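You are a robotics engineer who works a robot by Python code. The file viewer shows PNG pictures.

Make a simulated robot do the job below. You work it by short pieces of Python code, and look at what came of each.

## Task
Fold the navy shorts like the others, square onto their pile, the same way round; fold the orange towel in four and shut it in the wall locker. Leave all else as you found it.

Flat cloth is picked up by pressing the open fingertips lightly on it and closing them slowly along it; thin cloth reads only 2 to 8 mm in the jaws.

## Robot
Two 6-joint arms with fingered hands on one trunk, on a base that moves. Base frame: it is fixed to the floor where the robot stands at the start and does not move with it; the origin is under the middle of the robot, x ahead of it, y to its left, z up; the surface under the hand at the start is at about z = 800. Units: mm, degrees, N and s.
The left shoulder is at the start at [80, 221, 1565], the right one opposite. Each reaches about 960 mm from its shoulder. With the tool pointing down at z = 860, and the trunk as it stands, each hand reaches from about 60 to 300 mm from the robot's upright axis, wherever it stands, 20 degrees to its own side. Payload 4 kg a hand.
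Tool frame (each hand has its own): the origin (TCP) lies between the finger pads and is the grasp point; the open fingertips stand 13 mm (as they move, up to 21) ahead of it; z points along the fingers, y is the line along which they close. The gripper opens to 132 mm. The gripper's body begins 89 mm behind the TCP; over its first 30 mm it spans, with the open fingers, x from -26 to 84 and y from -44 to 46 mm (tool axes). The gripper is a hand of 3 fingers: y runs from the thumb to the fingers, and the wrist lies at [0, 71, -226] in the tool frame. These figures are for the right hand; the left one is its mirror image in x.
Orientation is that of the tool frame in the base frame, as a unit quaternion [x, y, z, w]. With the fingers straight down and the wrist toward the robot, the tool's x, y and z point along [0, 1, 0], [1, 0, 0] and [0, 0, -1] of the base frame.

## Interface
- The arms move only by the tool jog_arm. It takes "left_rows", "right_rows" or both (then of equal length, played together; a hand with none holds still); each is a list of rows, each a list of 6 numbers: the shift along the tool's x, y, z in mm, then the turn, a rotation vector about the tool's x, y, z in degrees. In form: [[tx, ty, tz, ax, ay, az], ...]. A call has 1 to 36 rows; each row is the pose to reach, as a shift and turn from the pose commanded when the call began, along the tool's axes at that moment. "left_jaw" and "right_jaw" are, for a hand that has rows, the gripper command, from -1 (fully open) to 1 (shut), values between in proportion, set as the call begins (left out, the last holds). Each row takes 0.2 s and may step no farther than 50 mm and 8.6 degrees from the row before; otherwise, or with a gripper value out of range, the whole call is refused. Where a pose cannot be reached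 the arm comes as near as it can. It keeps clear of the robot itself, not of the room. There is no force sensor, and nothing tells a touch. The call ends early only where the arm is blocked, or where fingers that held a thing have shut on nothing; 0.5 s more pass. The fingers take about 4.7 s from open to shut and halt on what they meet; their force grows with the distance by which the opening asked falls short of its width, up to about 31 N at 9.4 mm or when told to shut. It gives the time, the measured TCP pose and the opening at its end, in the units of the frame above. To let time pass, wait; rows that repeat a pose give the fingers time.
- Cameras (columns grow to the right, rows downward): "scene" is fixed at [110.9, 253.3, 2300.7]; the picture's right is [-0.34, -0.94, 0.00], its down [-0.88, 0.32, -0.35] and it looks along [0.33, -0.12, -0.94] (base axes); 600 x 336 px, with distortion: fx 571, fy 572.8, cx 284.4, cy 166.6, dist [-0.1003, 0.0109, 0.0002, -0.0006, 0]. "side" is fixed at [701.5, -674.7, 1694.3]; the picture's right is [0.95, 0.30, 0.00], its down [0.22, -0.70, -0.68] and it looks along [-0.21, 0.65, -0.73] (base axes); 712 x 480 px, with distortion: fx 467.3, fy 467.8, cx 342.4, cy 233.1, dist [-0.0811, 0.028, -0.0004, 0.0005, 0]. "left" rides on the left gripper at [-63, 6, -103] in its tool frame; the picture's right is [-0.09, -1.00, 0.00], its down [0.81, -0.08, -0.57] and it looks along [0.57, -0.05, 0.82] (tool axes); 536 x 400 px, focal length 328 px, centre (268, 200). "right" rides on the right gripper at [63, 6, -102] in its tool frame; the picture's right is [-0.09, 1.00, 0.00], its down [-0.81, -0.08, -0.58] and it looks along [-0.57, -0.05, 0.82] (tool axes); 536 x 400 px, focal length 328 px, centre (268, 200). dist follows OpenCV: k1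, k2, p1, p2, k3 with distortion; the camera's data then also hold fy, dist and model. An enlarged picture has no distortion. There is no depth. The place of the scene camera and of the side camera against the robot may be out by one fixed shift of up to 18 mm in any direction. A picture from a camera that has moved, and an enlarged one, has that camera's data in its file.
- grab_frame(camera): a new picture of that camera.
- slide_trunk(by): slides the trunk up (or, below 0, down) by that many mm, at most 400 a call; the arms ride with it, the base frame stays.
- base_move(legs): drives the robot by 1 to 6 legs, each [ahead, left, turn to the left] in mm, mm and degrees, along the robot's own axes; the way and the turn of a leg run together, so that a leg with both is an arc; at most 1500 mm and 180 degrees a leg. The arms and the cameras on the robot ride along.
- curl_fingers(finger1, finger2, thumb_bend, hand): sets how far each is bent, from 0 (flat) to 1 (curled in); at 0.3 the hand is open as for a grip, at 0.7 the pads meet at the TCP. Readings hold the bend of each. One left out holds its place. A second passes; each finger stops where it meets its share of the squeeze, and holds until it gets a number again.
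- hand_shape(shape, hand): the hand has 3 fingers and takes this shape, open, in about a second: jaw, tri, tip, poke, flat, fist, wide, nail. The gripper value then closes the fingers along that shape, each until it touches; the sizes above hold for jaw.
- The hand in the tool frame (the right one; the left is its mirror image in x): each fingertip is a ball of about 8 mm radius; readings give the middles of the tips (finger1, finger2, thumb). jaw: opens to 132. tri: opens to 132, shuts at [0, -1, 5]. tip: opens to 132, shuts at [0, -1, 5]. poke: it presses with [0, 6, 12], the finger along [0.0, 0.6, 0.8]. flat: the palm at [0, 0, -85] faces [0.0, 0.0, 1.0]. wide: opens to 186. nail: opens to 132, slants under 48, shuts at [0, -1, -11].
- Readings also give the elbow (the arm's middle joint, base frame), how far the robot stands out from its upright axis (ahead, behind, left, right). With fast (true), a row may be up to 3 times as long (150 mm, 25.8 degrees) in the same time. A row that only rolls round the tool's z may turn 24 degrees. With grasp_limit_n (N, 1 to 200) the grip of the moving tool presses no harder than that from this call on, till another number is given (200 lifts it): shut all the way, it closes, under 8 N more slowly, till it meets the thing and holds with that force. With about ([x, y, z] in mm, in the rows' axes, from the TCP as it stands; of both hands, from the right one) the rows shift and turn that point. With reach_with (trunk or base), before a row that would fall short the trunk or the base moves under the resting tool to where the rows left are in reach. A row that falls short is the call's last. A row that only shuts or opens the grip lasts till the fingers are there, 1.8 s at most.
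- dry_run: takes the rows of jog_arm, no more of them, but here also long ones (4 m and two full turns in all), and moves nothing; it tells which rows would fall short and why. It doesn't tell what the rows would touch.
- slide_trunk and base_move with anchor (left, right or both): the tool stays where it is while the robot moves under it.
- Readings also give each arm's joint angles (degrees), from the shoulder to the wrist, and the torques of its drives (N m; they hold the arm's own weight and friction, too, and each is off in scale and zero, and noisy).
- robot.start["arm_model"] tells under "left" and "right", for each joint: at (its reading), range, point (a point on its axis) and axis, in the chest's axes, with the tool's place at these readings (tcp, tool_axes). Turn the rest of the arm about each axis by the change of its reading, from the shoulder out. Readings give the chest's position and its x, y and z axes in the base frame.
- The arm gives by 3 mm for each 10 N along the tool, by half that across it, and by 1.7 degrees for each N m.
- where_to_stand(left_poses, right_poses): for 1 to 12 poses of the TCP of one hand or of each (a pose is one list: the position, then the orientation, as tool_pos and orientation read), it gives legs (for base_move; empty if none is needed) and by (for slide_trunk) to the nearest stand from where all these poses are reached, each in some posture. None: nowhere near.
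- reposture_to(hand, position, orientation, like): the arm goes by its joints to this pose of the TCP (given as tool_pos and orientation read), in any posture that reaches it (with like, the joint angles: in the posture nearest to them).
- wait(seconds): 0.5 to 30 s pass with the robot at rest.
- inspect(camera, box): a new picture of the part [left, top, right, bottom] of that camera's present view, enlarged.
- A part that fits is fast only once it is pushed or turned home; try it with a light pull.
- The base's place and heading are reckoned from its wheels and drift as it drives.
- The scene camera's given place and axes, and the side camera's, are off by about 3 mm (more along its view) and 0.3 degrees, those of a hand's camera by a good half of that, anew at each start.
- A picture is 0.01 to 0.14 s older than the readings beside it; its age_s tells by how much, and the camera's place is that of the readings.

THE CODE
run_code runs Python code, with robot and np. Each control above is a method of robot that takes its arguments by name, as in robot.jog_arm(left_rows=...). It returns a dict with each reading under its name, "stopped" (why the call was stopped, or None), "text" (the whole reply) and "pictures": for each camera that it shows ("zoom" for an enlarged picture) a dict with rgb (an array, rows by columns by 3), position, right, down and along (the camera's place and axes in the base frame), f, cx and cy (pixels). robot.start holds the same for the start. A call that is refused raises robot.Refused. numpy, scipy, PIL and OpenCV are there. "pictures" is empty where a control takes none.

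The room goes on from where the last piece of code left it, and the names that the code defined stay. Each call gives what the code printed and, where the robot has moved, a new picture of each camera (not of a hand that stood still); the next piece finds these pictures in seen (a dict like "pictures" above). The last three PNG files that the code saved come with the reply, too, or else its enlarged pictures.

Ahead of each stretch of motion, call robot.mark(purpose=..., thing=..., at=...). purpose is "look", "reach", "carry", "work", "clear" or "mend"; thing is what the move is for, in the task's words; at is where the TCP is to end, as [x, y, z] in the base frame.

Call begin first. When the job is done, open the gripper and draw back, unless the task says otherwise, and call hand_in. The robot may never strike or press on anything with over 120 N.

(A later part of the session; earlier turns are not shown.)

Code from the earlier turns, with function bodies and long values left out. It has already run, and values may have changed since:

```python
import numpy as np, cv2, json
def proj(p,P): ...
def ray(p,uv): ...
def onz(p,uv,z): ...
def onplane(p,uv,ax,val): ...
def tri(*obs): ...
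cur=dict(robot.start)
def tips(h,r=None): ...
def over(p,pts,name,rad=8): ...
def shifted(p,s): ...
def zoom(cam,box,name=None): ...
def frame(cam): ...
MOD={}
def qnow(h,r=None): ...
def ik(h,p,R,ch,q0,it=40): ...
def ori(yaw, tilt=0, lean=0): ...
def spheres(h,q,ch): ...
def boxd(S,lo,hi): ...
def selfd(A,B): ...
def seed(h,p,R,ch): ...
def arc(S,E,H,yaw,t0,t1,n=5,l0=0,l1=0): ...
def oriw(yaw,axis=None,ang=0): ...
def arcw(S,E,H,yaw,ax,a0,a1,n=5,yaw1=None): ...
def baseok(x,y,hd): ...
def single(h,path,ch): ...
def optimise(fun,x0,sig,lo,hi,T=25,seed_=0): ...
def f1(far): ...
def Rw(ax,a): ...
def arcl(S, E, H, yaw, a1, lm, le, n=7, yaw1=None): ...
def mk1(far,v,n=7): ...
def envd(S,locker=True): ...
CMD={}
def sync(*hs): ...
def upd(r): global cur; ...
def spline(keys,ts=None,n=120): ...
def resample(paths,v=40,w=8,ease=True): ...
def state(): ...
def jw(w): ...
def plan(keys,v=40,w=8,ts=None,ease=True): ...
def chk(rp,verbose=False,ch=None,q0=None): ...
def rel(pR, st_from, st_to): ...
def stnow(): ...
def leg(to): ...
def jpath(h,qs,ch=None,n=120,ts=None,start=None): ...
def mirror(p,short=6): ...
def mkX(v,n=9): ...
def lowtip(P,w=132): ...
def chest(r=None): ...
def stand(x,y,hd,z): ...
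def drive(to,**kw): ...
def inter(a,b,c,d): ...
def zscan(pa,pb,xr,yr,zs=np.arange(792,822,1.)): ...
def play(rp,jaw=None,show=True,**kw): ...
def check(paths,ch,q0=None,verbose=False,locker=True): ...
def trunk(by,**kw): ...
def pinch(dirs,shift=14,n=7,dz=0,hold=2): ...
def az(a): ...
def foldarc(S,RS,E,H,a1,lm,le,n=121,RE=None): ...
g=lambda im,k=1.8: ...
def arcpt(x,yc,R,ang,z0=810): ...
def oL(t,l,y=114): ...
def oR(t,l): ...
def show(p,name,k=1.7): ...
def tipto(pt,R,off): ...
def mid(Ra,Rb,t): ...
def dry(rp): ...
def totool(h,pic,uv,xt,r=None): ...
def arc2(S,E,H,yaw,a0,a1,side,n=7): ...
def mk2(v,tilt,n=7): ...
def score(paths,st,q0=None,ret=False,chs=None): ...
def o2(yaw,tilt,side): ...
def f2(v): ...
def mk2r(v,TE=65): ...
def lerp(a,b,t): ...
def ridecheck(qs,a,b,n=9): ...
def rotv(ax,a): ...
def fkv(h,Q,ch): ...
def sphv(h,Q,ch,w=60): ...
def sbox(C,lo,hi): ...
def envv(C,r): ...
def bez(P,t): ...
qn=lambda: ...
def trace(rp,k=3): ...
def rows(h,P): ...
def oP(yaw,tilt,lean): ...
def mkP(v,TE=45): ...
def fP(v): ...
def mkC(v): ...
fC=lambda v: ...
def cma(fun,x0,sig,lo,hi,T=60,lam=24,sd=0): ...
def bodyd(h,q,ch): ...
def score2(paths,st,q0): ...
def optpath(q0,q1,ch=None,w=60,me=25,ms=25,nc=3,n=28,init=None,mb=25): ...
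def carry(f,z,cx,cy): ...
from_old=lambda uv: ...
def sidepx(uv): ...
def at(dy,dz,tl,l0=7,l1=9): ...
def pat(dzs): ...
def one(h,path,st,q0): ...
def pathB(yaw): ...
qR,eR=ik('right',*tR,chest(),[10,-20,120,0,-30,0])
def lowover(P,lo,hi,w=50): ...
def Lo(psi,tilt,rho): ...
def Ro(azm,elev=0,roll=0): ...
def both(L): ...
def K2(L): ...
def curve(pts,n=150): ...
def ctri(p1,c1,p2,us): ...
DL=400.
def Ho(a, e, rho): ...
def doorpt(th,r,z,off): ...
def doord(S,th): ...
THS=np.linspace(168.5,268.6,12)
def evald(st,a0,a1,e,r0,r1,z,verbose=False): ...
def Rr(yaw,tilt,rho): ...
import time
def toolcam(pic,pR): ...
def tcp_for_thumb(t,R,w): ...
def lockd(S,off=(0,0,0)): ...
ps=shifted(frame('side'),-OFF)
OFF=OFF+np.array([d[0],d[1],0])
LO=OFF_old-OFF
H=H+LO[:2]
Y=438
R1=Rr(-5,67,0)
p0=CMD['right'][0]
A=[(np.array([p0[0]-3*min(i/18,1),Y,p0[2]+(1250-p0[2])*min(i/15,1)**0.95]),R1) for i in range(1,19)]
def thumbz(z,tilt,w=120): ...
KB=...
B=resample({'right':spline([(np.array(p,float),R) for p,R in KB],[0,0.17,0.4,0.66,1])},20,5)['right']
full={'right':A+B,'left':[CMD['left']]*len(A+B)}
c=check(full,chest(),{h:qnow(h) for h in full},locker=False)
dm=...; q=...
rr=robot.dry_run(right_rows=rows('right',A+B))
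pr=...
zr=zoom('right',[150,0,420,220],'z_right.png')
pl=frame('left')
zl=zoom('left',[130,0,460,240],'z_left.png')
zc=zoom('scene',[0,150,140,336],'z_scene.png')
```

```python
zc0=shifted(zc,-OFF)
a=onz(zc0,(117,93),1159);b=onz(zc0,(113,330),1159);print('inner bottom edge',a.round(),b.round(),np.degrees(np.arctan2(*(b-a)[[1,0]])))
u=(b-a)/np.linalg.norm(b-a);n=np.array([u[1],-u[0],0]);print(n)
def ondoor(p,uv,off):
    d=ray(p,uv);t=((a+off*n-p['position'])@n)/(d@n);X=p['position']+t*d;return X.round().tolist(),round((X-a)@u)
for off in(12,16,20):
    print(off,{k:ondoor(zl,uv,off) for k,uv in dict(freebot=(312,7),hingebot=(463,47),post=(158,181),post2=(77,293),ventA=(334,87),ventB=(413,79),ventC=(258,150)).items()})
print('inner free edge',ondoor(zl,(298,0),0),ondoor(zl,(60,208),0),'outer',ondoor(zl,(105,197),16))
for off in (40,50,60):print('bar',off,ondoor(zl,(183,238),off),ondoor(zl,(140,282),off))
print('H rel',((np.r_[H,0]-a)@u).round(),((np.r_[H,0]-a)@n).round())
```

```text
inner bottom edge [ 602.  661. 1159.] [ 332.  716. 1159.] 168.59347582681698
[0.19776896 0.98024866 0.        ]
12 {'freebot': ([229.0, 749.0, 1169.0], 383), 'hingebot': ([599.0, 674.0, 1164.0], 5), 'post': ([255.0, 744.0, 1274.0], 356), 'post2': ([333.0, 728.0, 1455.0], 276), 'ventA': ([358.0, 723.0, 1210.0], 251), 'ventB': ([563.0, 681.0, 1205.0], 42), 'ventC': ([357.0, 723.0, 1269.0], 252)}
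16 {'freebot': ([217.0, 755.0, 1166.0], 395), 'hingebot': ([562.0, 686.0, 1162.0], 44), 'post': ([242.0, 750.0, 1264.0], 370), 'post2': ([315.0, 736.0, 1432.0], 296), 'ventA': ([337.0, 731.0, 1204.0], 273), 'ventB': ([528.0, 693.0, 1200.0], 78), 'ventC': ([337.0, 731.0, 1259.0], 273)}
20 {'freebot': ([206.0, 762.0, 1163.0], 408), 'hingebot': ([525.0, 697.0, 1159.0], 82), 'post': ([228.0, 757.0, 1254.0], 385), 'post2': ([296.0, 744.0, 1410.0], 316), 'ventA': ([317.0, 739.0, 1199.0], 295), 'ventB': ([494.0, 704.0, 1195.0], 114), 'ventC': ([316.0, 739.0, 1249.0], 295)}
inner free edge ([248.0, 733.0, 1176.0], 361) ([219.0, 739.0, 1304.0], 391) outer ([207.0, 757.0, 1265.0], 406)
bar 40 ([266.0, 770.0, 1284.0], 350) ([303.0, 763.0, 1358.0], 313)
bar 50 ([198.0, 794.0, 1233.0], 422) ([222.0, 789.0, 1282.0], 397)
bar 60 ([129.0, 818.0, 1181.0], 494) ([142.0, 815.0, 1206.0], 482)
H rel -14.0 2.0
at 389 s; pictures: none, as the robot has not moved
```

```python
import itertools
t0=time.time();res=[]
for x,y,hd in itertools.product((-50,-10),(270,368),(20,30,40)):
    for a0,a1,e,r0,r1 in itertools.product((-45,),(-25,-5),(0,15),(50,20),(20,-10)):
        o=evald([x,y,hd,1544.6],a0,a1,e,r0,r1,1200)
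        if o:res.append(((x,y,hd),(a0,a1,e,r0,r1),o))
print(time.time()-t0,len(res))
good=[r_ for r_ in res if r_[2]['bd']>15 and r_[2]['jm']>=6 and r_[2]['dd']>10]
for r_ in sorted(good,key=lambda r_:r_[2]['tot'])[:25]:print(r_)
print()
for r_ in sorted(res,key=lambda r_:-r_[2]['bd'])[:8]:print(r_)
```

```text
4.519381523132324 188
((-50, 270, 40), (-45, -25, 0, 20, -10), {'jm': 13, 'dd': 45, 'bd': 88, 'tot': 367, 'q0': [21.0, 15.0, 94.0, 54.0, -102.0, -100.0], 'j2': -14})
((-50, 270, 40), (-45, -25, 15, 20, -10), {'jm': 18, 'dd': 37, 'bd': 76, 'tot': 376, 'q0': [23.0, 14.0, 85.0, 68.0, -97.0, -104.0], 'j2': -16})
((-10, 270, 40), (-45, -25, 0, 20, -10), {'jm': 9, 'dd': 45, 'bd': 63, 'tot': 378, 'q0': [26.0, 12.0, 98.0, 56.0, -106.0, -102.0], 'j2': -19})
((-50, 270, 30), (-45, -25, 0, 20, -10), {'jm': 9, 'dd': 45, 'bd': 51, 'tot': 381, 'q0': [35.0, 11.0, 100.0, 56.0, -106.0, -101.0], 'j2': -20})
((-10, 270, 40), (-45, -25, 15, 20, -10), {'jm': 14, 'dd': 37, 'bd': 52, 'tot': 386, 'q0': [27.0, 11.0, 89.0, 69.0, -101.0, -105.0], 'j2': -22})
((-50, 368, 40), (-45, -25, 0, 20, -10), {'jm': 15, 'dd': 45, 'bd': 72, 'tot': 389, 'q0': [14.0, 3.0, 110.0, 53.0, -99.0, -93.0], 'j2': -20})
((-50, 270, 30), (-45, -25, 15, 20, -10), {'jm': 14, 'dd': 37, 'bd': 38, 'tot': 390, 'q0': [36.0, 10.0, 90.0, 69.0, -101.0, -104.0], 'j2': -23})
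((-50, 270, 40), (-45, -25, 0, 50, -10), {'jm': 18, 'dd': 44, 'bd': 74, 'tot': 392, 'q0': [23.0, 10.0, 97.0, 62.0, -84.0, -125.0], 'j2': -17})
((-50, 270, 40), (-45, -25, 0, 20, 20), {'jm': 13, 'dd': 45, 'bd': 79, 'tot': 398, 'q0': [21.0, 15.0, 94.0, 54.0, -102.0, -100.0], 'j2': -16})
((-50, 270, 40), (-45, -25, 15, 50, -10), {'jm': 27, 'dd': 33, 'bd': 65, 'tot': 401, 'q0': [23.0, 9.0, 88.0, 77.0, -80.0, -129.0], 'j2': -19})
((-10, 270, 40), (-45, -25, 0, 50, -10), {'jm': 14, 'dd': 44, 'bd': 49, 'tot': 405, 'q0': [27.0, 7.0, 101.0, 64.0, -88.0, -127.0], 'j2': -23})
((-10, 368, 40), (-45, -25, 0, 20, -10), {'jm': 11, 'dd': 45, 'bd': 51, 'tot': 405, 'q0': [20.0, -1.0, 114.0, 55.0, -103.0, -96.0], 'j2': -26})
((-50, 368, 30), (-45, -25, 0, 20, -10), {'jm': 11, 'dd': 45, 'bd': 34, 'tot': 407, 'q0': [29.0, -2.0, 115.0, 54.0, -102.0, -95.0], 'j2': -27})
((-50, 270, 30), (-45, -25, 0, 50, -10), {'jm': 14, 'dd': 44, 'bd': 34, 'tot': 408, 'q0': [37.0, 6.0, 102.0, 63.0, -88.0, -126.0], 'j2': -23})
((-50, 368, 40), (-45, -25, 15, 20, -10), {'jm': 23, 'dd': 37, 'bd': 63, 'tot': 409, 'q0': [16.0, 1.0, 101.0, 67.0, -92.0, -98.0], 'j2': -23})
((-10, 270, 40), (-45, -25, 0, 20, 20), {'jm': 9, 'dd': 45, 'bd': 55, 'tot': 410, 'q0': [26.0, 12.0, 98.0, 56.0, -106.0, -102.0], 'j2': -22})
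((-10, 270, 40), (-45, -25, 15, 50, -10), {'jm': 23, 'dd': 33, 'bd': 41, 'tot': 411, 'q0': [28.0, 7.0, 91.0, 77.0, -84.0, -130.0], 'j2': -25})
((-50, 270, 30), (-45, -25, 0, 20, 20), {'jm': 9, 'dd': 45, 'bd': 41, 'tot': 412, 'q0': [35.0, 11.0, 100.0, 56.0, -106.0, -101.0], 'j2': -23})
((-50, 270, 30), (-45, -25, 15, 50, -10), {'jm': 23, 'dd': 33, 'bd': 24, 'tot': 415, 'q0': [37.0, 5.0, 93.0, 77.0, -84.0, -129.0], 'j2': -25})
((-50, 270, 40), (-45, -25, 0, 50, 20), {'jm': 18, 'dd': 44, 'bd': 67, 'tot': 416, 'q0': [23.0, 10.0, 97.0, 62.0, -84.0, -125.0], 'j2': -19})
((-50, 368, 40), (-45, -25, 0, 20, 20), {'jm': 14, 'dd': 45, 'bd': 69, 'tot': 419, 'q0': [14.0, 3.0, 110.0, 53.0, -99.0, -93.0], 'j2': -22})
((-50, 368, 40), (-45, -25, 0, 50, -10), {'jm': 14, 'dd': 44, 'bd': 62, 'tot': 422, 'q0': [15.0, -3.0, 112.0, 59.0, -79.0, -120.0], 'j2': -23})
((-10, 368, 40), (-45, -25, 15, 20, -10), {'jm': 18, 'dd': 37, 'bd': 42, 'tot': 424, 'q0': [21.0, -2.0, 105.0, 68.0, -97.0, -100.0], 'j2': -29})
((-50, 368, 30), (-45, -25, 15, 20, -10), {'jm': 19, 'dd': 37, 'bd': 24, 'tot': 429, 'q0': [30.0, -3.0, 106.0, 68.0, -96.0, -100.0], 'j2': -29})
((-10, 270, 40), (-45, -25, 0, 50, 20), {'jm': 14, 'dd': 44, 'bd': 44, 'tot': 432, 'q0': [27.0, 7.0, 101.0, 64.0, -88.0, -127.0], 'j2': -25})

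((-50, 270, 40), (-45, -25, 0, 20, -10), {'jm': 13, 'dd': 45, 'bd': 88, 'tot': 367, 'q0': [21.0, 15.0, 94.0, 54.0, -102.0, -100.0], 'j2': -14})
((-50, 270, 40), (-45, -25, 0, 20, 20), {'jm': 13, 'dd': 45, 'bd': 79, 'tot': 398, 'q0': [21.0, 15.0, 94.0, 54.0, -102.0, -100.0], 'j2': -16})
((-50, 270, 40), (-45, -25, 15, 20, -10), {'jm': 18, 'dd': 37, 'bd': 76, 'tot': 376, 'q0': [23.0, 14.0, 85.0, 68.0, -97.0, -104.0], 'j2': -16})
((-50, 270, 40), (-45, -25, 0, 50, -10), {'jm': 18, 'dd': 44, 'bd': 74, 'tot': 392, 'q0': [23.0, 10.0, 97.0, 62.0, -84.0, -125.0], 'j2': -17})
((-50, 270, 40), (-45, -5, 0, 20, -10), {'jm': 13, 'dd': 45, 'bd': 73, 'tot': 450, 'q0': [21.0, 15.0, 94.0, 54.0, -102.0, -100.0], 'j2': -18})
((-50, 368, 40), (-45, -25, 0, 20, -10), {'jm': 15, 'dd': 45, 'bd': 72, 'tot': 389, 'q0': [14.0, 3.0, 110.0, 53.0, -99.0, -93.0], 'j2': -20})
((-50, 270, 40), (-45, -25, 15, 20, 20), {'jm': 18, 'dd': 37, 'bd': 69, 'tot': 435, 'q0': [23.0, 14.0, 85.0, 68.0, -97.0, -104.0], 'j2': -19})
((-50, 368, 40), (-45, -25, 0, 20, 20), {'jm': 14, 'dd': 45, 'bd': 69, 'tot': 419, 'q0': [14.0, 3.0, 110.0, 53.0, -99.0, -93.0], 'j2': -22})
at 389 s; pictures: none, as the robot has not moved
```

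```python
ST4=[-35,290,36,1544.6];s_now=stnow();ch4=stand(*ST4)
pk=(np.array([s_now[0]+420,s_now[1]-470,1035.]),Rr(-32,58,0))
rpk=plan({'right':[((450,240,1190),Rr(5,62,0)),pk]},v=46,w=7.5,ts=[0,0.38,1])
c=chk(rpk);print([round(bodyd('right',q['right'],chest())) for q in c['Q']],[int(q['right'][4]) for q in c['Q']]);qR=c['Q'][-1]['right'];print(qR.round())
print(robot.dry_run(right_rows=rows('right',rpk['right']))['text'][:200])
ridecheck({'right':qR},s_now,ST4)
def arcst(a,b,t):
    th=(b[2]-a[2]);d=np.array([b[0]-a[0],b[1]-a[1],0.]);k=np.sinc(np.radians(th/2)/np.pi)
    dd=Rw('z',-th/2+th*t/2).apply(d)/k*t*np.sinc(np.radians(th*t/2)/np.pi);return [a[0]+dd[0],a[1]+dd[1],a[2]+th*t,a[3]]
q=qnow('left')
for t in np.linspace(0,1,7):
    s=arcst(s_now,ST4,t);c_=stand(*s);q,er=ik('left',*CMD['left'],c_,q)
    rear=min((np.array(s[:2])+Rw('z',s[2]).apply([-160,sg*120,0])[:2])[0]-130 for sg in(1,-1))
    print(np.round(s[:3]),q.round(),round(er,1),round(bodyd('left',q,c_)),round(envd(spheres('left',q,c_))[0]),'rear x',round(rear))
qL4=q
TIPS=np.array([[-12,8,5],[12,8,5],[0,-9,4.]]);LINKS=np.array([[-12,20,-16,11],[12,20,-16,11],[0,-20,-16,11],[-12,44,-48,14],[12,44,-48,14],[0,-44,-48,14.]])
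def pushpose(th,R,r=345,z=1198,off=13,gap=0):
    nin=az(th+90);sup=max((R.apply(TIPS)@nin))+8;sl=max(R.apply(LINKS[:,:3])@nin+LINKS[:,3])
    return doorpt(th,r,z,off+gap+max(sup,sl)),R,sup-sl
SR=spheres('right',qR,ch4)
for th in np.linspace(168.5,268.6,11):
    t=(th-168.5)/100.1;p,R,m=pushpose(th,Ho(-45+27*t,8,45-45*t));q,er=ik('left',p,R,ch4,q);S=spheres('left',q,ch4)
    print(round(th),p.round(),round(m),q.round(),round(er,1),'body',round(bodyd('left',q,ch4)),'door',round(doord(S[:-1],th)),'R-door',round(doord(SR,th)),'self',round(selfd(S,SR)))
ps=shifted(frame('side'),-OFF)
print('crate foot',[onz(ps,uv,0).round().tolist() for uv in[(150,311),(97,293)]],'rim',[[onz(ps,uv,z).round().tolist() for uv in[(137,291),(84,271),(138,211)]] for z in(150,190)])
z1=zoom('side',[70,190,300,340],'z_side.png')
```

```text
rows 15 UNREACHABLE
Traceback (most recent call last):
  File "code225", line 4, in <module>
    c=chk(rpk);print([round(bodyd('right',q['right'],chest())) for q in c['Q']],[int(q['right'][4]) for q in c['Q']]);qR=c['Q'][-1]['right'];print(qR.round())
                                                                        ~^^^^^
TypeError: 'NoneType' object is not subscriptable
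at 389 s; pictures: none, as the robot has not moved
```

```python
pk=(np.array([s_now[0]+420,s_now[1]-470,1040.]),Rr(-32,66,0))
rpk=plan({'right':[((470,235,1200),Rr(5,72,0)),pk]},v=46,w=7.5,ts=[0,0.38,1])
c=chk(rpk);print([round(bodyd('right',q['right'],chest())) for q in c['Q']],[int(q['right'][4]) for q in c['Q']]);qR=c['Q'][-1]['right'];print(qR.round())
print(robot.dry_run(right_rows=rows('right',rpk['right']))['text'][:200])
ridecheck({'right':qR},s_now,ST4)
def arcst(a,b,t):
    th=(b[2]-a[2]);d=np.array([b[0]-a[0],b[1]-a[1],0.]);k=np.sinc(np.radians(th/2)/np.pi)
    dd=Rw('z',-th/2+th*t/2).apply(d)/k*t*np.sinc(np.radians(th*t/2)/np.pi);return [a[0]+dd[0],a[1]+dd[1],a[2]+th*t,a[3]]
q=qnow('left')
for t in np.linspace(0,1,7):
    s=arcst(s_now,ST4,t);c_=stand(*s);q,er=ik('left',*CMD['left'],c_,q)
    rear=min((np.array(s[:2])+Rw('z',s[2]).apply([-160,sg*120,0])[:2])[0]-130 for sg in(1,-1))
    print(np.round(s[:3]),q.round(),round(er,1),round(bodyd('left',q,c_)),round(envd(spheres('left',q,c_))[0]),'rear x',round(rear))
qL4=q
TIPS=np.array([[-12,8,5],[12,8,5],[0,-9,4.]]);LINKS=np.array([[-12,20,-16,11],[12,20,-16,11],[0,-20,-16,11],[-12,44,-48,14],[12,44,-48,14],[0,-44,-48,14.]])
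def pushpose(th,R,r=345,z=1198,off=13,gap=0):
    nin=az(th+90);sup=max((R.apply(TIPS)@nin))+8;sl=max(R.apply(LINKS[:,:3])@nin+LINKS[:,3])
    return doorpt(th,r,z,off+gap+max(sup,sl)),R,sup-sl
SR=spheres('right',qR,ch4)
for th in np.linspace(168.5,268.6,11):
    t=(th-168.5)/100.1;p,R,m=pushpose(th,Ho(-45+27*t,8,45-45*t));q,er=ik('left',p,R,ch4,q);S=spheres('left',q,ch4)
    print(round(th),p.round(),round(m),q.round(),round(er,1),'body',round(bodyd('left',q,ch4)),'door',round(doord(S[:-1],th)),'R-door',round(doord(SR,th)),'self',round(selfd(S,SR)))
ps=shifted(frame('side'),-OFF)
print('crate foot',[onz(ps,uv,0).round().tolist() for uv in[(150,311),(97,293)]],'rim',[[onz(ps,uv,z).round().tolist() for uv in[(137,291),(84,271),(138,211)]] for z in(150,190)])
z1=zoom('side',[70,190,300,340],'z_side.png')
```

```text
rows 15 {'err': 0.0, 'jm': 1, 'elbow': 106, 'sd': 215, 'ed': (84, 'locker')}
[237, 206, 175, 145, 118, 95, 76, 57, 40, 24, 11, 4, 6, 14, 18] [-114, -110, -106, -101, -95, -91, -87, -83, -81, -79, -77, -76, -75, -74, -73]
[ 41. -21. 120.   4. -73.  -9.]
every row is in reach
right fingertips at the last pose, as now bent (base frame): [[363.0, -110.0, 1100.0], [350.0, -130.0, 1100.0], [308.0, -90.0, 974.0]]
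[(244, 'table', 163), (240, 'table', 169), (240, 'table', 175), (240, 'table', 182), (240, 'table', 188), (232, 'locker', 193), (197, 'locker', 199), (165, 'locker', 205), (135, 'locker', 210)]
[-90. 368.   0.] [  99.   -6.  105.   81. -108. -133.] 0.2 118 116 rear x -380
[-85. 353.   6.] [  90.   -5.  104.   80. -105. -133.] 0.0 121 116 rear x -386
[-77. 339.  12.] [  81.   -4.  103.   80. -102. -132.] 0.0 128 116 rear x -389
[-69. 325.  18.] [  72.   -2.  101.   80.  -99. -132.] 0.0 138 116 rear x -388
[-59. 312.  24.] [  64.   -0.   99.   79.  -97. -132.] 0.0 152 116 rear x -384
[-47. 300.  30.] [  57.    2.   96.   79.  -96. -132.] 0.0 168 116 rear x -376
[-35. 290.  36.] [  49.    5.   93.   79.  -94. -132.] 0.0 185 116 rear x -365
168 [ 285.  765. 1198.] 2 [  28.    6.   97.   68.  -86. -122.] 0.0 body 197 door 36 R-door 442 self 279
179 [ 272.  705. 1198.] 6 [  26.   -4.  109.   65.  -85. -115.] 0.1 body 133 door 43 R-door 429 self 233
189 [ 270.  644. 1198.] 9 [  21.  -13.  118.   62.  -81. -108.] 0.1 body 75 door 51 R-door 370 self 202
199 [ 278.  583. 1198.] 12 [ 11. -21. 125.  56. -72. -99.] 0.2 body 40 door 58 R-door 307 self 199
209 [ 298.  524. 1198.] 14 [ -4. -25. 128.  48. -61. -85.] 0.0 body 54 door 66 R-door 254 self 229
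219 [ 327.  470. 1198.] 16 [-21. -25. 129.  34. -51. -64.] 0.0 body 91 door 73 R-door 206 self 235
229 [ 366.  421. 1198.] 18 [-36. -20. 126.  18. -48. -41.] 0.0 body 112 door 80 R-door 158 self 192
239 [ 413.  380. 1198.] 16 [-45. -12. 120.   8. -49. -25.] 0.3 body 116 door 83 R-door 110 self 152
249 [ 465.  349. 1198.] 15 [-49.  -3. 111.   4. -50. -15.] 0.1 body 120 door 83 R-door 73 self 123
259 [ 522.  328. 1198.] 15 [-51.   6. 101.   2. -49.  -8.] 0.0 body 135 door 82 R-door 70 self 87
269 [ 579.  317. 1198.] 17 [-51.  14.  90.   3. -46.  -4.] 0.0 body 162 door 80 R-door 112 self 79
crate foot [[-443.0, 139.0, 0.0], [-730.0, 145.0, 0.0]] rim [[[-449.0, 134.0, 150.0], [-733.0, 151.0, 150.0], [-722.0, 540.0, 150.0]], [[-420.0, 113.0, 190.0], [-696.0, 130.0, 190.0], [-686.0, 509.0, 190.0]]]
at 389 s; pictures: scene, side, z_side.png
```

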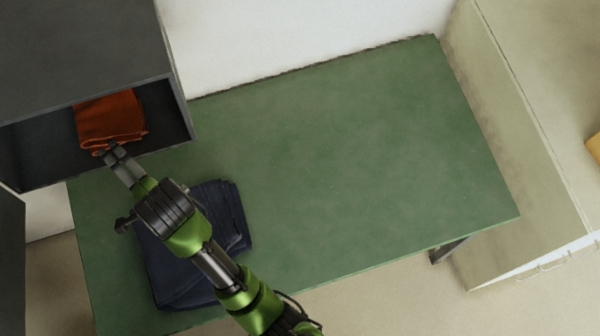

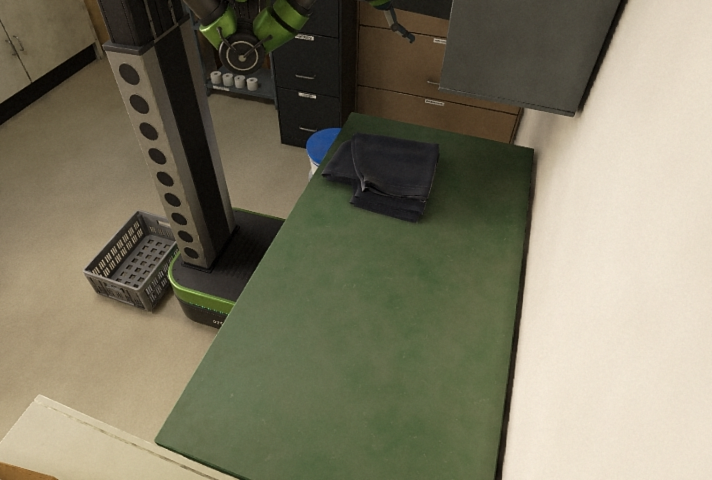

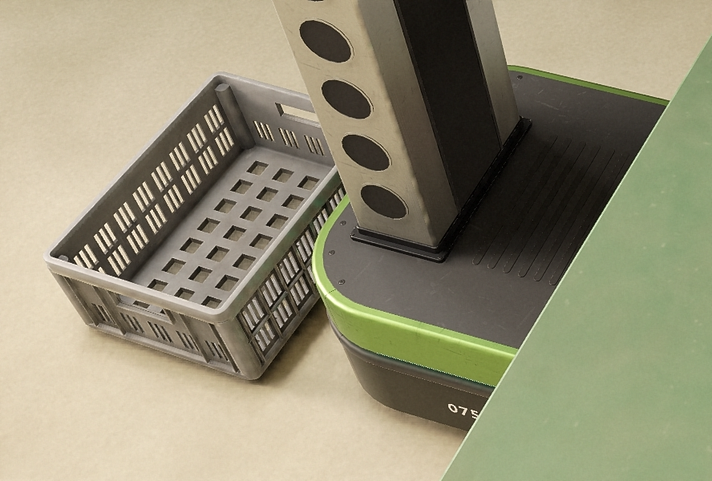

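```python
ST4=[-32,290,36,1544.6];ch4=stand(*ST4)
pk=(np.array([s_now[0]+430,s_now[1]-510,1040.]),Rr(-34,66,0))
rpk=plan({'right':[((490,215,1195),Rr(3,72,0)),pk]},v=46,w=7.5,ts=[0,0.38,1])
c=chk(rpk);bd=[round(bodyd('right',q['right'],chest())) for q in c['Q']];print(bd);qR=c['Q'][-1]['right'];print(qR.round())
ridecheck({'right':qR},s_now,ST4)
SR=spheres('right',qR,ch4);print([round(doord(SR,th)) for th in(240,250,260,268)])
rr=robot.dry_run(right_rows=rows('right',rpk['right']));print(rr['text'][:30])
if 'every row is in reach' in rr['text'] and min(bd)>10 and c['ed'][0]>30:
    robot.mark(purpose='clear',thing='orange towel',at=pk[0].round().tolist())
    r=play(rpk,jaw={'right':-1})
    zc=zoom('scene',[0,60,270,320],'z_scene.png');show(zc,'z_scene.png',1.5)
```

```text
rows 16 {'err': 0.0, 'jm': 1, 'elbow': 106, 'sd': 229, 'ed': (80, 'locker')}
[239, 213, 186, 160, 136, 114, 95, 78, 63, 50, 40, 35, 35, 40, 49, 53]
[ 45. -16. 116.   5. -75. -11.]
[(242, 'table', 163), (240, 'table', 169), (240, 'table', 175), (240, 'table', 181), (240, 'table', 186), (232, 'locker', 192), (193, 'locker', 197), (155, 'locker', 202), (120, 'locker', 207)]
[127, 96, 76, 95]
every row is in reach
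right fi
left [ 153.8  824.6 1195.9] err [-0.1 -2.   0.6] 0.1 w 35.8 q [  99.   -7.  106.   81. -108. -134.] tipz [1196.1 1213.9 1173. ] tq [0.31 7.06 6.32 1.09 0.33 0.16]
right [ 339.2 -142.7 1040.5] err [-0.6 -1.   0.5] 0.1 w 130.3 q [ 45. -16. 116.   5. -75. -11.] tipz [1098.7 1097.9  962.3] tq [ 0.4   4.77  7.02  0.    0.66 -0.21]
at 393 s; pictures: scene, right, side, z_scene.png
```

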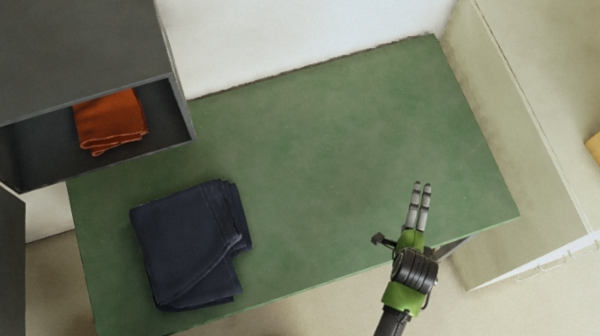

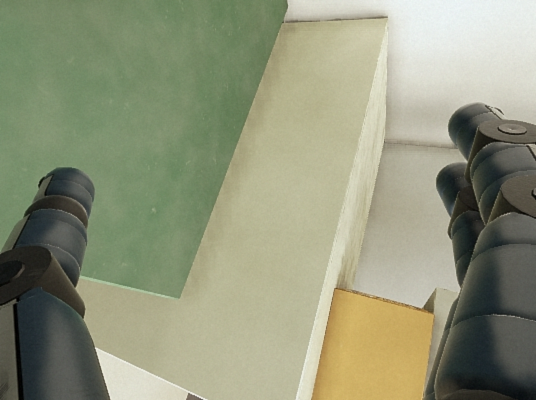

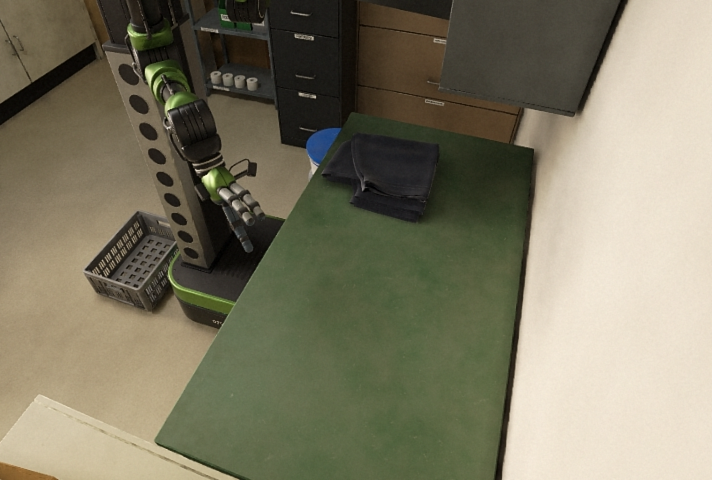

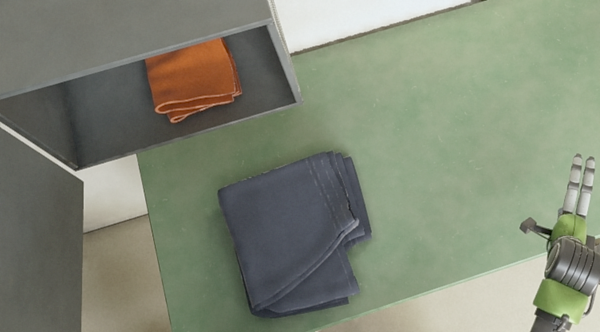

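```python
pl_before=frame('left')
robot.mark(purpose='reach',thing='wall locker door',at=[285,765,1198])
r=drive(ST4[:3],anchor='left')
print([l for l in r['text'].split('\n') if not l.startswith(('left_','right_'))])
pl=frame('left');show(pl,'a_left.png',1.5)
z1=zoom('side',[70,190,300,340],'z_side.png')
```

```text
[31.7, -94.0, 36.0] -> [-28.3, 295.8, 36.8] [-26.0, 294.7, 1544.6]
left [ 149.4  826.9 1195.3] err [0. 0. 0.] 0.0 w 35.8 q [  49.    3.   95.   79.  -94. -132.] tipz [1195.7 1213.4 1172.2] tq [-0.07 11.58  6.42  1.15  0.3   0.1 ]
right [ 622.7  133.8 1040. ] err [0. 0. 0.] 0.0 w 130.3 q [ 45. -16. 116.   5. -75. -11.] tipz [1098.2 1097.3  961.8] tq [ 0.54  5.53  6.62  0.04  0.58 -0.26]
['time_s: 399.0', 'trunk travel left (down, up): [-797.0, 43.0]', 'robot x, y, heading: [-28.3, 295.8, 36.8]', 'stands out: [510.0, 290.0, 590.0, 560.0]', 'chest position: [-26.0, 294.7, 1544.6]', 'chest axes: [[0.801, 0.5986, -0.0013], [-0.5986, 0.801, -0.0003], [0.0008, 0.001, 1.0]]']
at 399 s; pictures: scene, right, left, side, a_left.png, z_side.png
```

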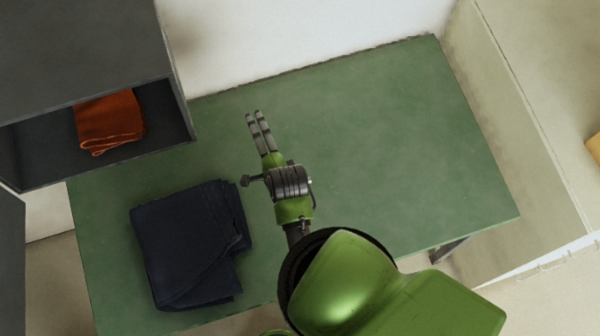

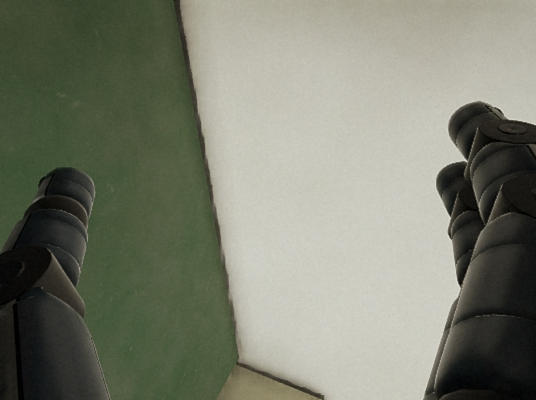

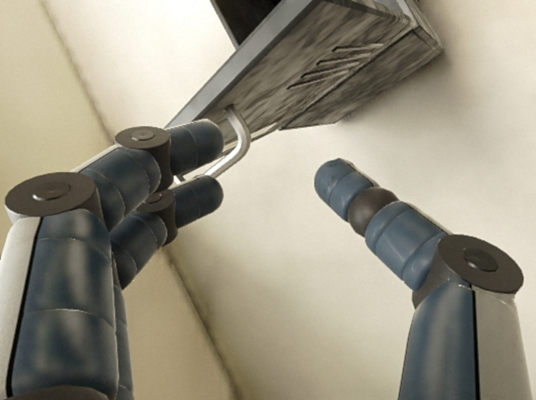

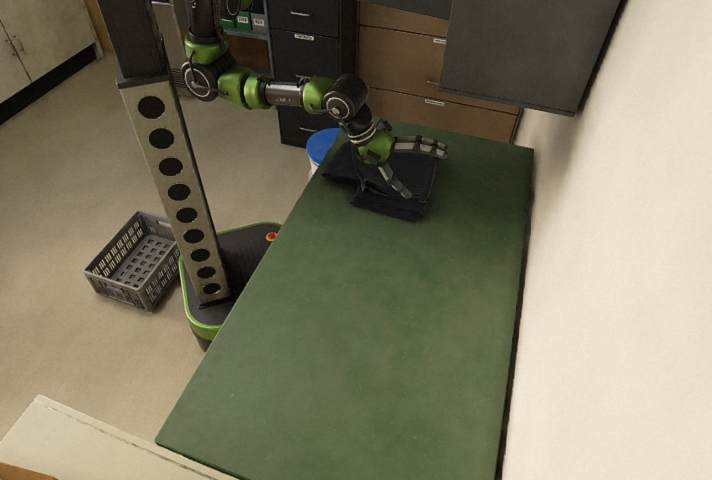

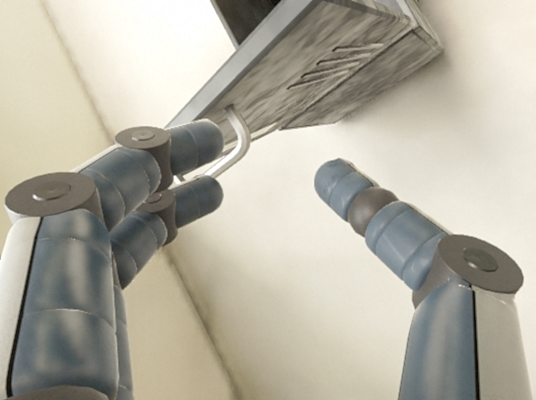

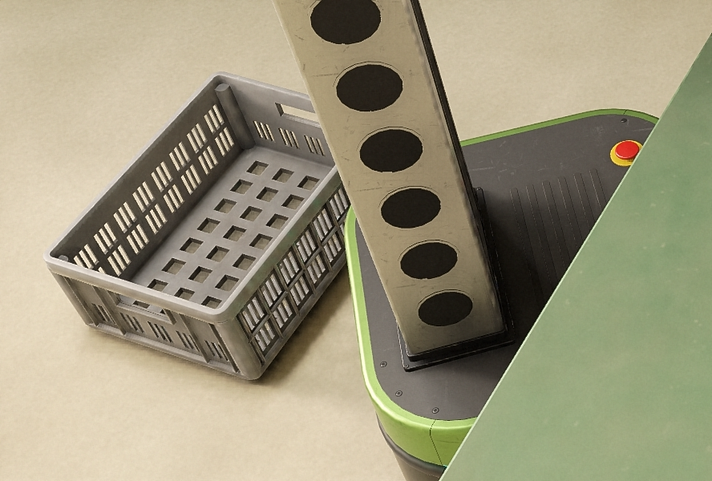

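```python
zs=zoom('side',[385,130,475,205]);zc=zoom('scene',[230,100,290,140])
zs0=shifted(zs,-OFF);zc0=shifted(zc,-OFF)
over(zs0,tips('right'),'z_side.png');over(zc0,tips('right')[:2],'z_scene.png')
zl2=zoom('left',[130,0,460,240],'z_left.png');show(zl2,'z_left.png',1.5)
for nm,uv,X in [('post',(158,181),None)]:pass
Xs={'post':np.array(ondoor(zl,(158,181),15)[0]),'hingebot':np.array(ondoor(zl,(463,47),12)[0]),'freebot':np.array(ondoor(zl,(312,7),16)[0])}
d=ray(zl,(516,87));Xs['backcorner']=zl['position']+d*(908-zl['position'][0])/d[0]
for k,X in Xs.items():print(k,X.round(),proj(zl,X).round(),proj(zl2,X).round())
```

```text
[ 657.2  147.1 1106.2] [454.8 114.7]
[ 658.6  123.5 1105.3] [447.1 160.3]
[595.6 132.8 969.8] [216.7 414.6]
[ 657.2  147.1 1106.2] [206.2 131.9]
[ 658.6  123.5 1105.3] [285.4 102.9]
post [ 245.  749. 1267.] [157. 182.] [159. 177.]
hingebot [ 599.  674. 1164.] [463.  46.] [459.  40.]
freebot [ 217.  755. 1166.] [310.   7.] [311.   4.]
backcorner [ 908.  666. 1157.] [516.  87.] [511.  80.]
at 399 s; pictures: z_side.png, z_scene.png, z_left.png
```

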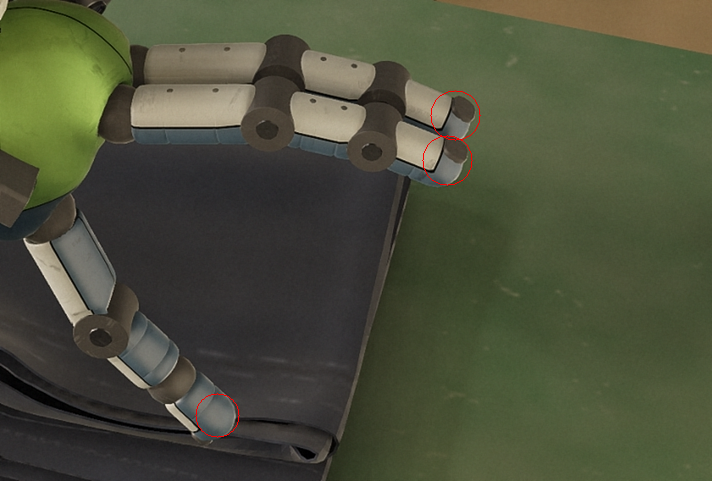

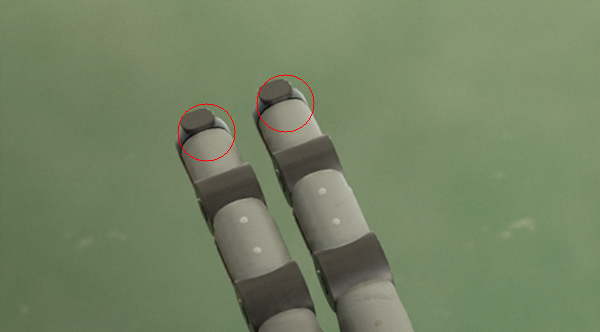

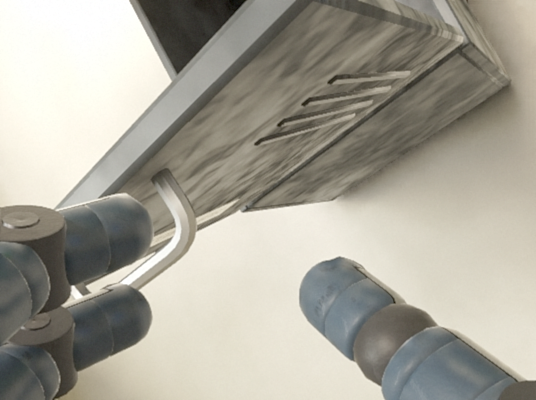

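```python
def Rth(th):
    t=np.clip((th-168.5)/100.1,0,1);return Ho(-50+38*t,8,45-45*t)
ZD=1194
pre=pushpose(168.5,Rth(168.5),z=ZD,gap=28)[:2];con=pushpose(168.5,Rth(168.5),z=ZD)[:2]
A=resample({'left':spline([CMD['left'],(pre[0]+[-25,10,0],mid(CMD['left'][1],pre[1],0.85)),con],[0,0.68,1])},26,6,ease=False)['left']
A=[(CMD['left'][0]*0.55+A[0][0]*0.45,mid(CMD['left'][1],A[0][1],0.45))]+A
steps=np.r_[2.2,3,3.6,np.full(19,4.0),3.6,3.1,2.6,2.1,1.6,1.1,0.6];steps*=(268-168.5)/steps.sum();ths=168.5+np.cumsum(steps)
B=[pushpose(th,Rth(th),z=ZD)[:2] for th in ths]
P=A+B;print(len(A),len(B))
q=qnow('left');ch=chest();SR=spheres('right',qnow('right'),ch);ok=True
for i,(p,R) in enumerate(P):
    th=168.5 if i<len(A) else ths[i-len(A)];q,er=ik('left',p,R,ch,q);S=spheres('left',q,ch)
    v=(round(er,1),round(bodyd('left',q,ch)),round(doord(S[:-1],th)),round(doord(SR,th)),round(selfd(S,SR)))
    ok&=er<1 and v[1]>10 and v[2]>15 and v[3]>30 and v[4]>40
    if i<9 or i%3==0 or i==len(P)-1:print(i,round(th),p.round(),q.round(),v)
rr=robot.dry_run(left_rows=rows('left',P[:36]));print(ok,rr['text'][:200])
```

```text
8 29
0 168 [ 160.  827. 1195.] [  48.    4.   94.   78.  -94. -131.] (0.2, 181, 158, 444, 292)
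1 168 [ 173.  826. 1195.] [  46.    5.   94.   77.  -93. -131.] (0.0, 186, 149, 444, 295)
2 168 [ 196.  824. 1195.] [  42.    6.   93.   76.  -92. -130.] (0.0, 197, 132, 444, 301)
3 168 [ 219.  820. 1194.] [  39.    8.   91.   74.  -91. -129.] (0.0, 208, 116, 444, 302)
4 168 [ 241.  814. 1194.] [  35.   10.   90.   73.  -91. -129.] (0.0, 219, 100, 444, 302)
5 168 [ 262.  804. 1194.] [  32.   11.   89.   71.  -91. -128.] (0.0, 227, 83, 444, 302)
6 168 [ 277.  787. 1194.] [  29.   11.   91.   70.  -90. -126.] (0.0, 223, 63, 444, 302)
7 168 [ 285.  764. 1194.] [  27.    9.   93.   69.  -89. -125.] (0.0, 210, 42, 444, 297)
8 171 [ 281.  752. 1194.] [  27.    6.   97.   69.  -89. -123.] (0.0, 195, 43, 443, 286)
9 174 [ 277.  734. 1194.] [  26.    3.  101.   68.  -89. -121.] (0.0, 175, 45, 442, 272)
12 185 [ 269.  663. 1194.] [  22.   -9.  114.   64.  -84. -112.] (0.0, 99, 52, 370, 230)
15 197 [ 277.  590. 1194.] [  11.  -19.  123.   58.  -75. -102.] (0.0, 44, 59, 296, 221)
18 209 [ 300.  520. 1194.] [ -7. -26. 128.  47. -59. -84.] (0.0, 60, 67, 238, 259)
21 221 [ 337.  456. 1194.] [-29. -25. 128.  27. -48. -55.] (0.0, 106, 74, 185, 198)
24 233 [ 387.  401. 1194.] [-44. -17. 123.   7. -47. -26.] (0.0, 121, 81, 142, 158)
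27 245 [ 448.  358. 1194.] [-52.  -7. 114.  -3. -49.  -9.] (0.0, 118, 83, 96, 119)
30 257 [ 512.  331. 1194.] [-55.   4. 102.  -7. -49.   2.] (0.0, 127, 83, 66, 96)
33 265 [ 558.  320. 1194.] [-56.  11.  94.  -8. -47.   7.] (0.2, 144, 82, 72, 71)
36 268 [ 577.  317. 1194.] [-56.  14.  89.  -8. -46.   9.] (0.0, 153, 82, 84, 67)
True every row is in reach
left fingertips at the last pose, as now bent (base frame): [[572.0, 306.0, 1219.0], [577.0, 329.0, 1219.0], [581.0, 317.0, 1169.0]]
at 399 s; pictures: scene, side
```

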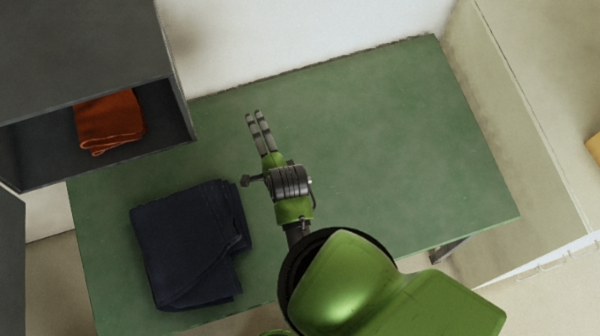

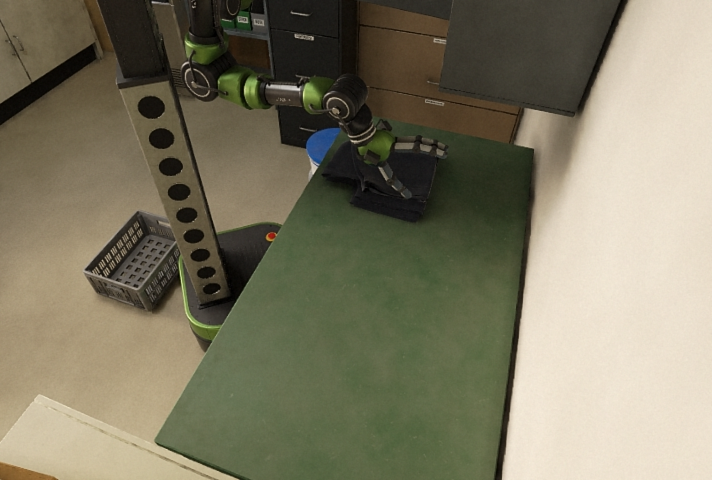

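```python
con=pushpose(168.5,Rth(168.5),z=ZD,gap=5)[:2]
rp=plan({'left':[(pre[0]+[-25,10,0],mid(CMD['left'][1],pre[1],0.85)),con]},v=26,w=6,ts=[0,0.68,1])
robot.mark(purpose='reach',thing='wall locker door',at=con[0].round().tolist())
r=play(rp,jaw={'left':1})
pl=frame('left');show(pl,'a_left.png',1.5);print(tips('left').round())
```

```text
left [ 285.2  769.7 1193.8] err [-0.6  0.3 -0.2] 0.2 w 0.0 q [  27.    9.   93.   70.  -89. -126.] tipz [1179.9 1198.5 1183. ] tq [ 1.05 13.32  7.33  1.16  0.34  0.29]
right [ 622.6  133.5 1040. ] err [-0.1 -0.3  0. ] 0.1 w 130.3 q [ 45. -16. 116.   5. -75. -11.] tipz [1098.1 1097.3  961.9] tq [ 0.93  4.94  6.62  0.08  0.64 -0.26]
[[ 280.  759. 1188.]
 [ 290.  770. 1207.]
 [ 289.  770. 1191.]]
at 402 s; pictures: scene, left, side, a_left.png
```

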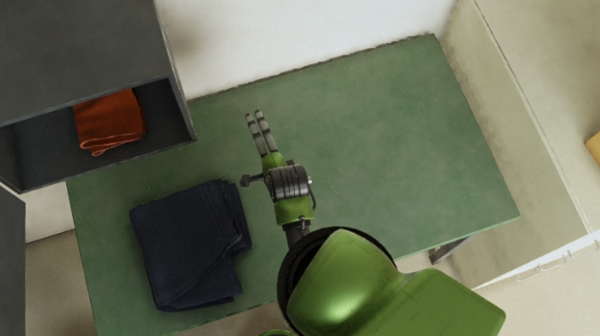

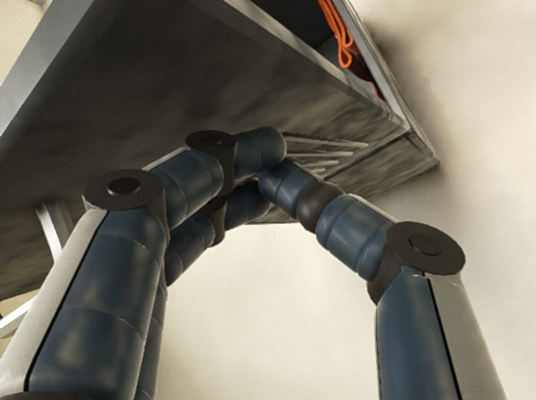

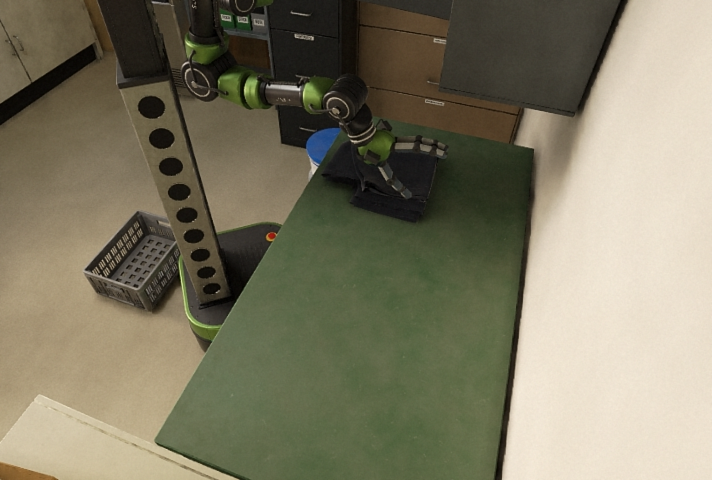

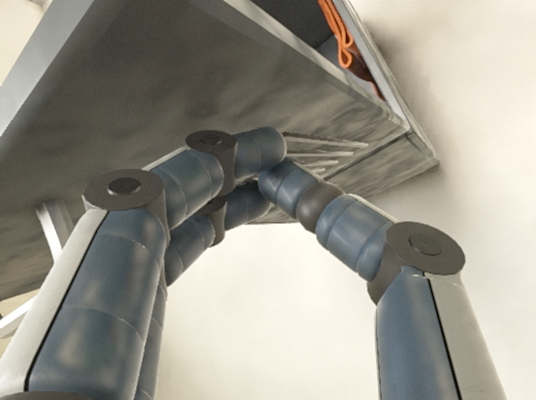

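```python
X,e=tri((pl,(50,207)),(zl2,(160,176)));print('post',X,e,'off',round((X-a)@n,1),'r',round((X-np.r_[H,0])@u))
steps=np.r_[1.0,2.0,3,3.6,np.full(19,4.0),3.6,3.1,2.6,2.1,1.6,1.1,0.6];steps*=(267.8-168.0)/steps.sum();ths=168.0+np.cumsum(steps)
B=[pushpose(th,Rth(th),z=ZD)[:2] for th in ths]
rr=robot.dry_run(left_rows=rows('left',B));print(rr['text'][:30])
if 'every row is in reach' in rr['text'] and X[2]>1245 and (X-a)@n<24:
    robot.mark(purpose='work',thing='wall locker door',at=[586,316,1194])
    r=play({'left':B})
    pl=frame('left');show(pl,'a_left.png',1.5);print(tips('left').round())
    zs=zoom('side',[380,0,520,120],'z_side.png')
    zc=zoom('scene',[110,50,230,170],'z_scene.png');show(zc,'z_scene.png',1.4)
```

```text
post [ 244.   749.4 1265.4] [0.3, 0.3] off 15.5 r 382
every row is in reach
left fin
left [ 575.8  317.6 1193.6] err [ 0.1  0.3 -0.4] 0.2 w 0.2 q [-56.  14.  90.  -8. -46.   9.] tipz [1184.8 1186.8 1186.6] tq [ 0.83 15.75  8.26  0.06  1.15  0.04]
right [ 623.3  132.5 1039.5] err [ 0.6 -1.3 -0.5] 0.1 w 130.3 q [ 45. -16. 116.   5. -75. -11.] tipz [1097.6 1096.8  961.4] tq [ 0.72  5.15  6.48  0.1   0.56 -0.28]
[[ 576.  306. 1193.]
 [ 580.  329. 1195.]
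 [ 574.  318. 1195.]]
at 410 s; pictures: scene, left, side, a_left.png, z_side.png, z_scene.png
```

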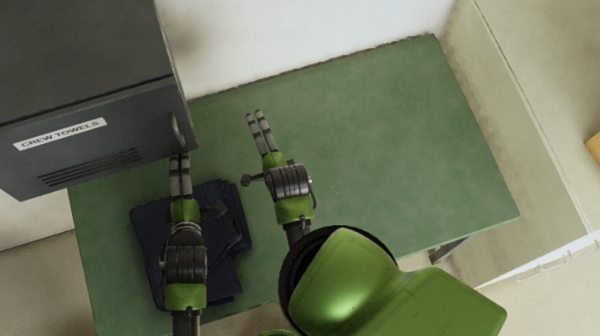

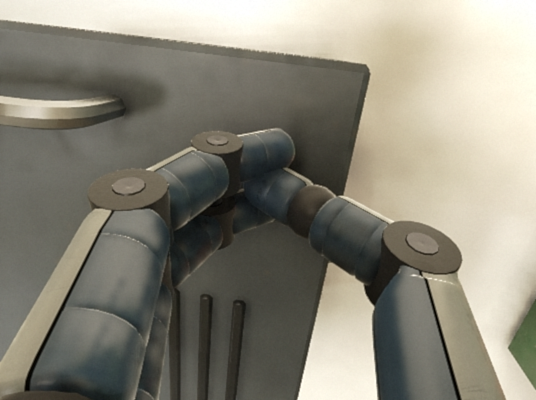

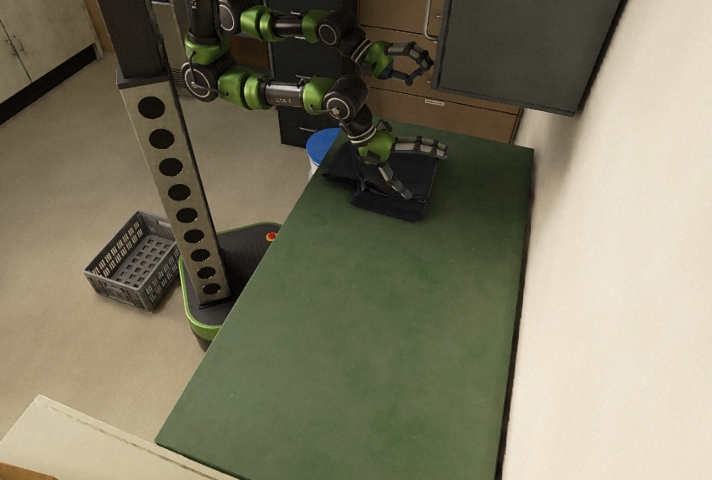

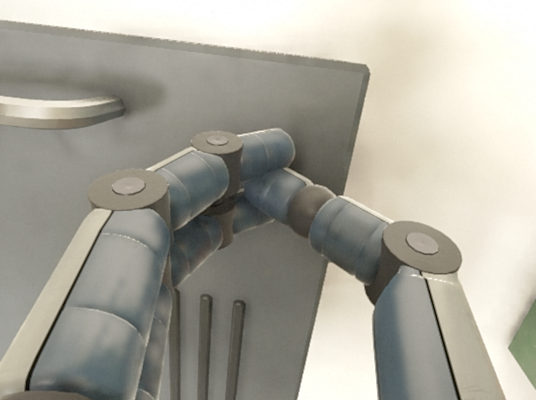

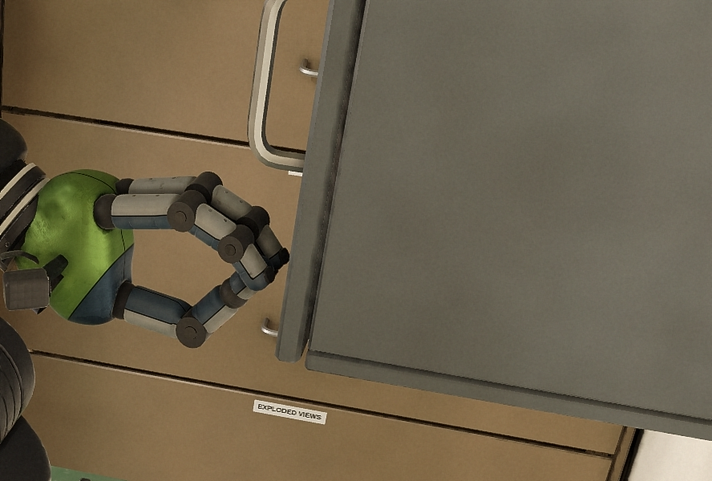

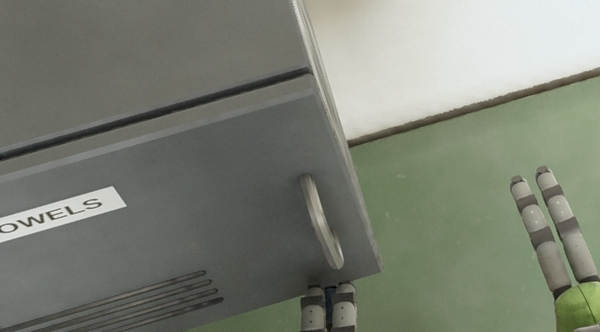

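```python
zA=zoom('scene',[150,62,190,92],'z_a.png');show(zA,'z_a.png',1.6)
zB=zoom('scene',[0,110,40,140],'z_b.png');show(zB,'z_b.png',1.6)
zC=zoom('side',[420,55,460,100],'z_c.png');show(zC,'z_c.png',1.5)
for z_ in (zA,zB):print('mm/px',np.linalg.norm(onz(z_,(300,160),1457)-onz(z_,(300,170),1457))/10)
print('side mm/px',np.linalg.norm(onplane(zC,(300,240),1,270)-onplane(zC,(310,240),1,270))/10)
```

```text
mm/px 0.1749171727739318
mm/px 0.16821313590465986
side mm/px 0.20700186764116082
at 410 s; pictures: z_a.png, z_b.png, z_c.png
```

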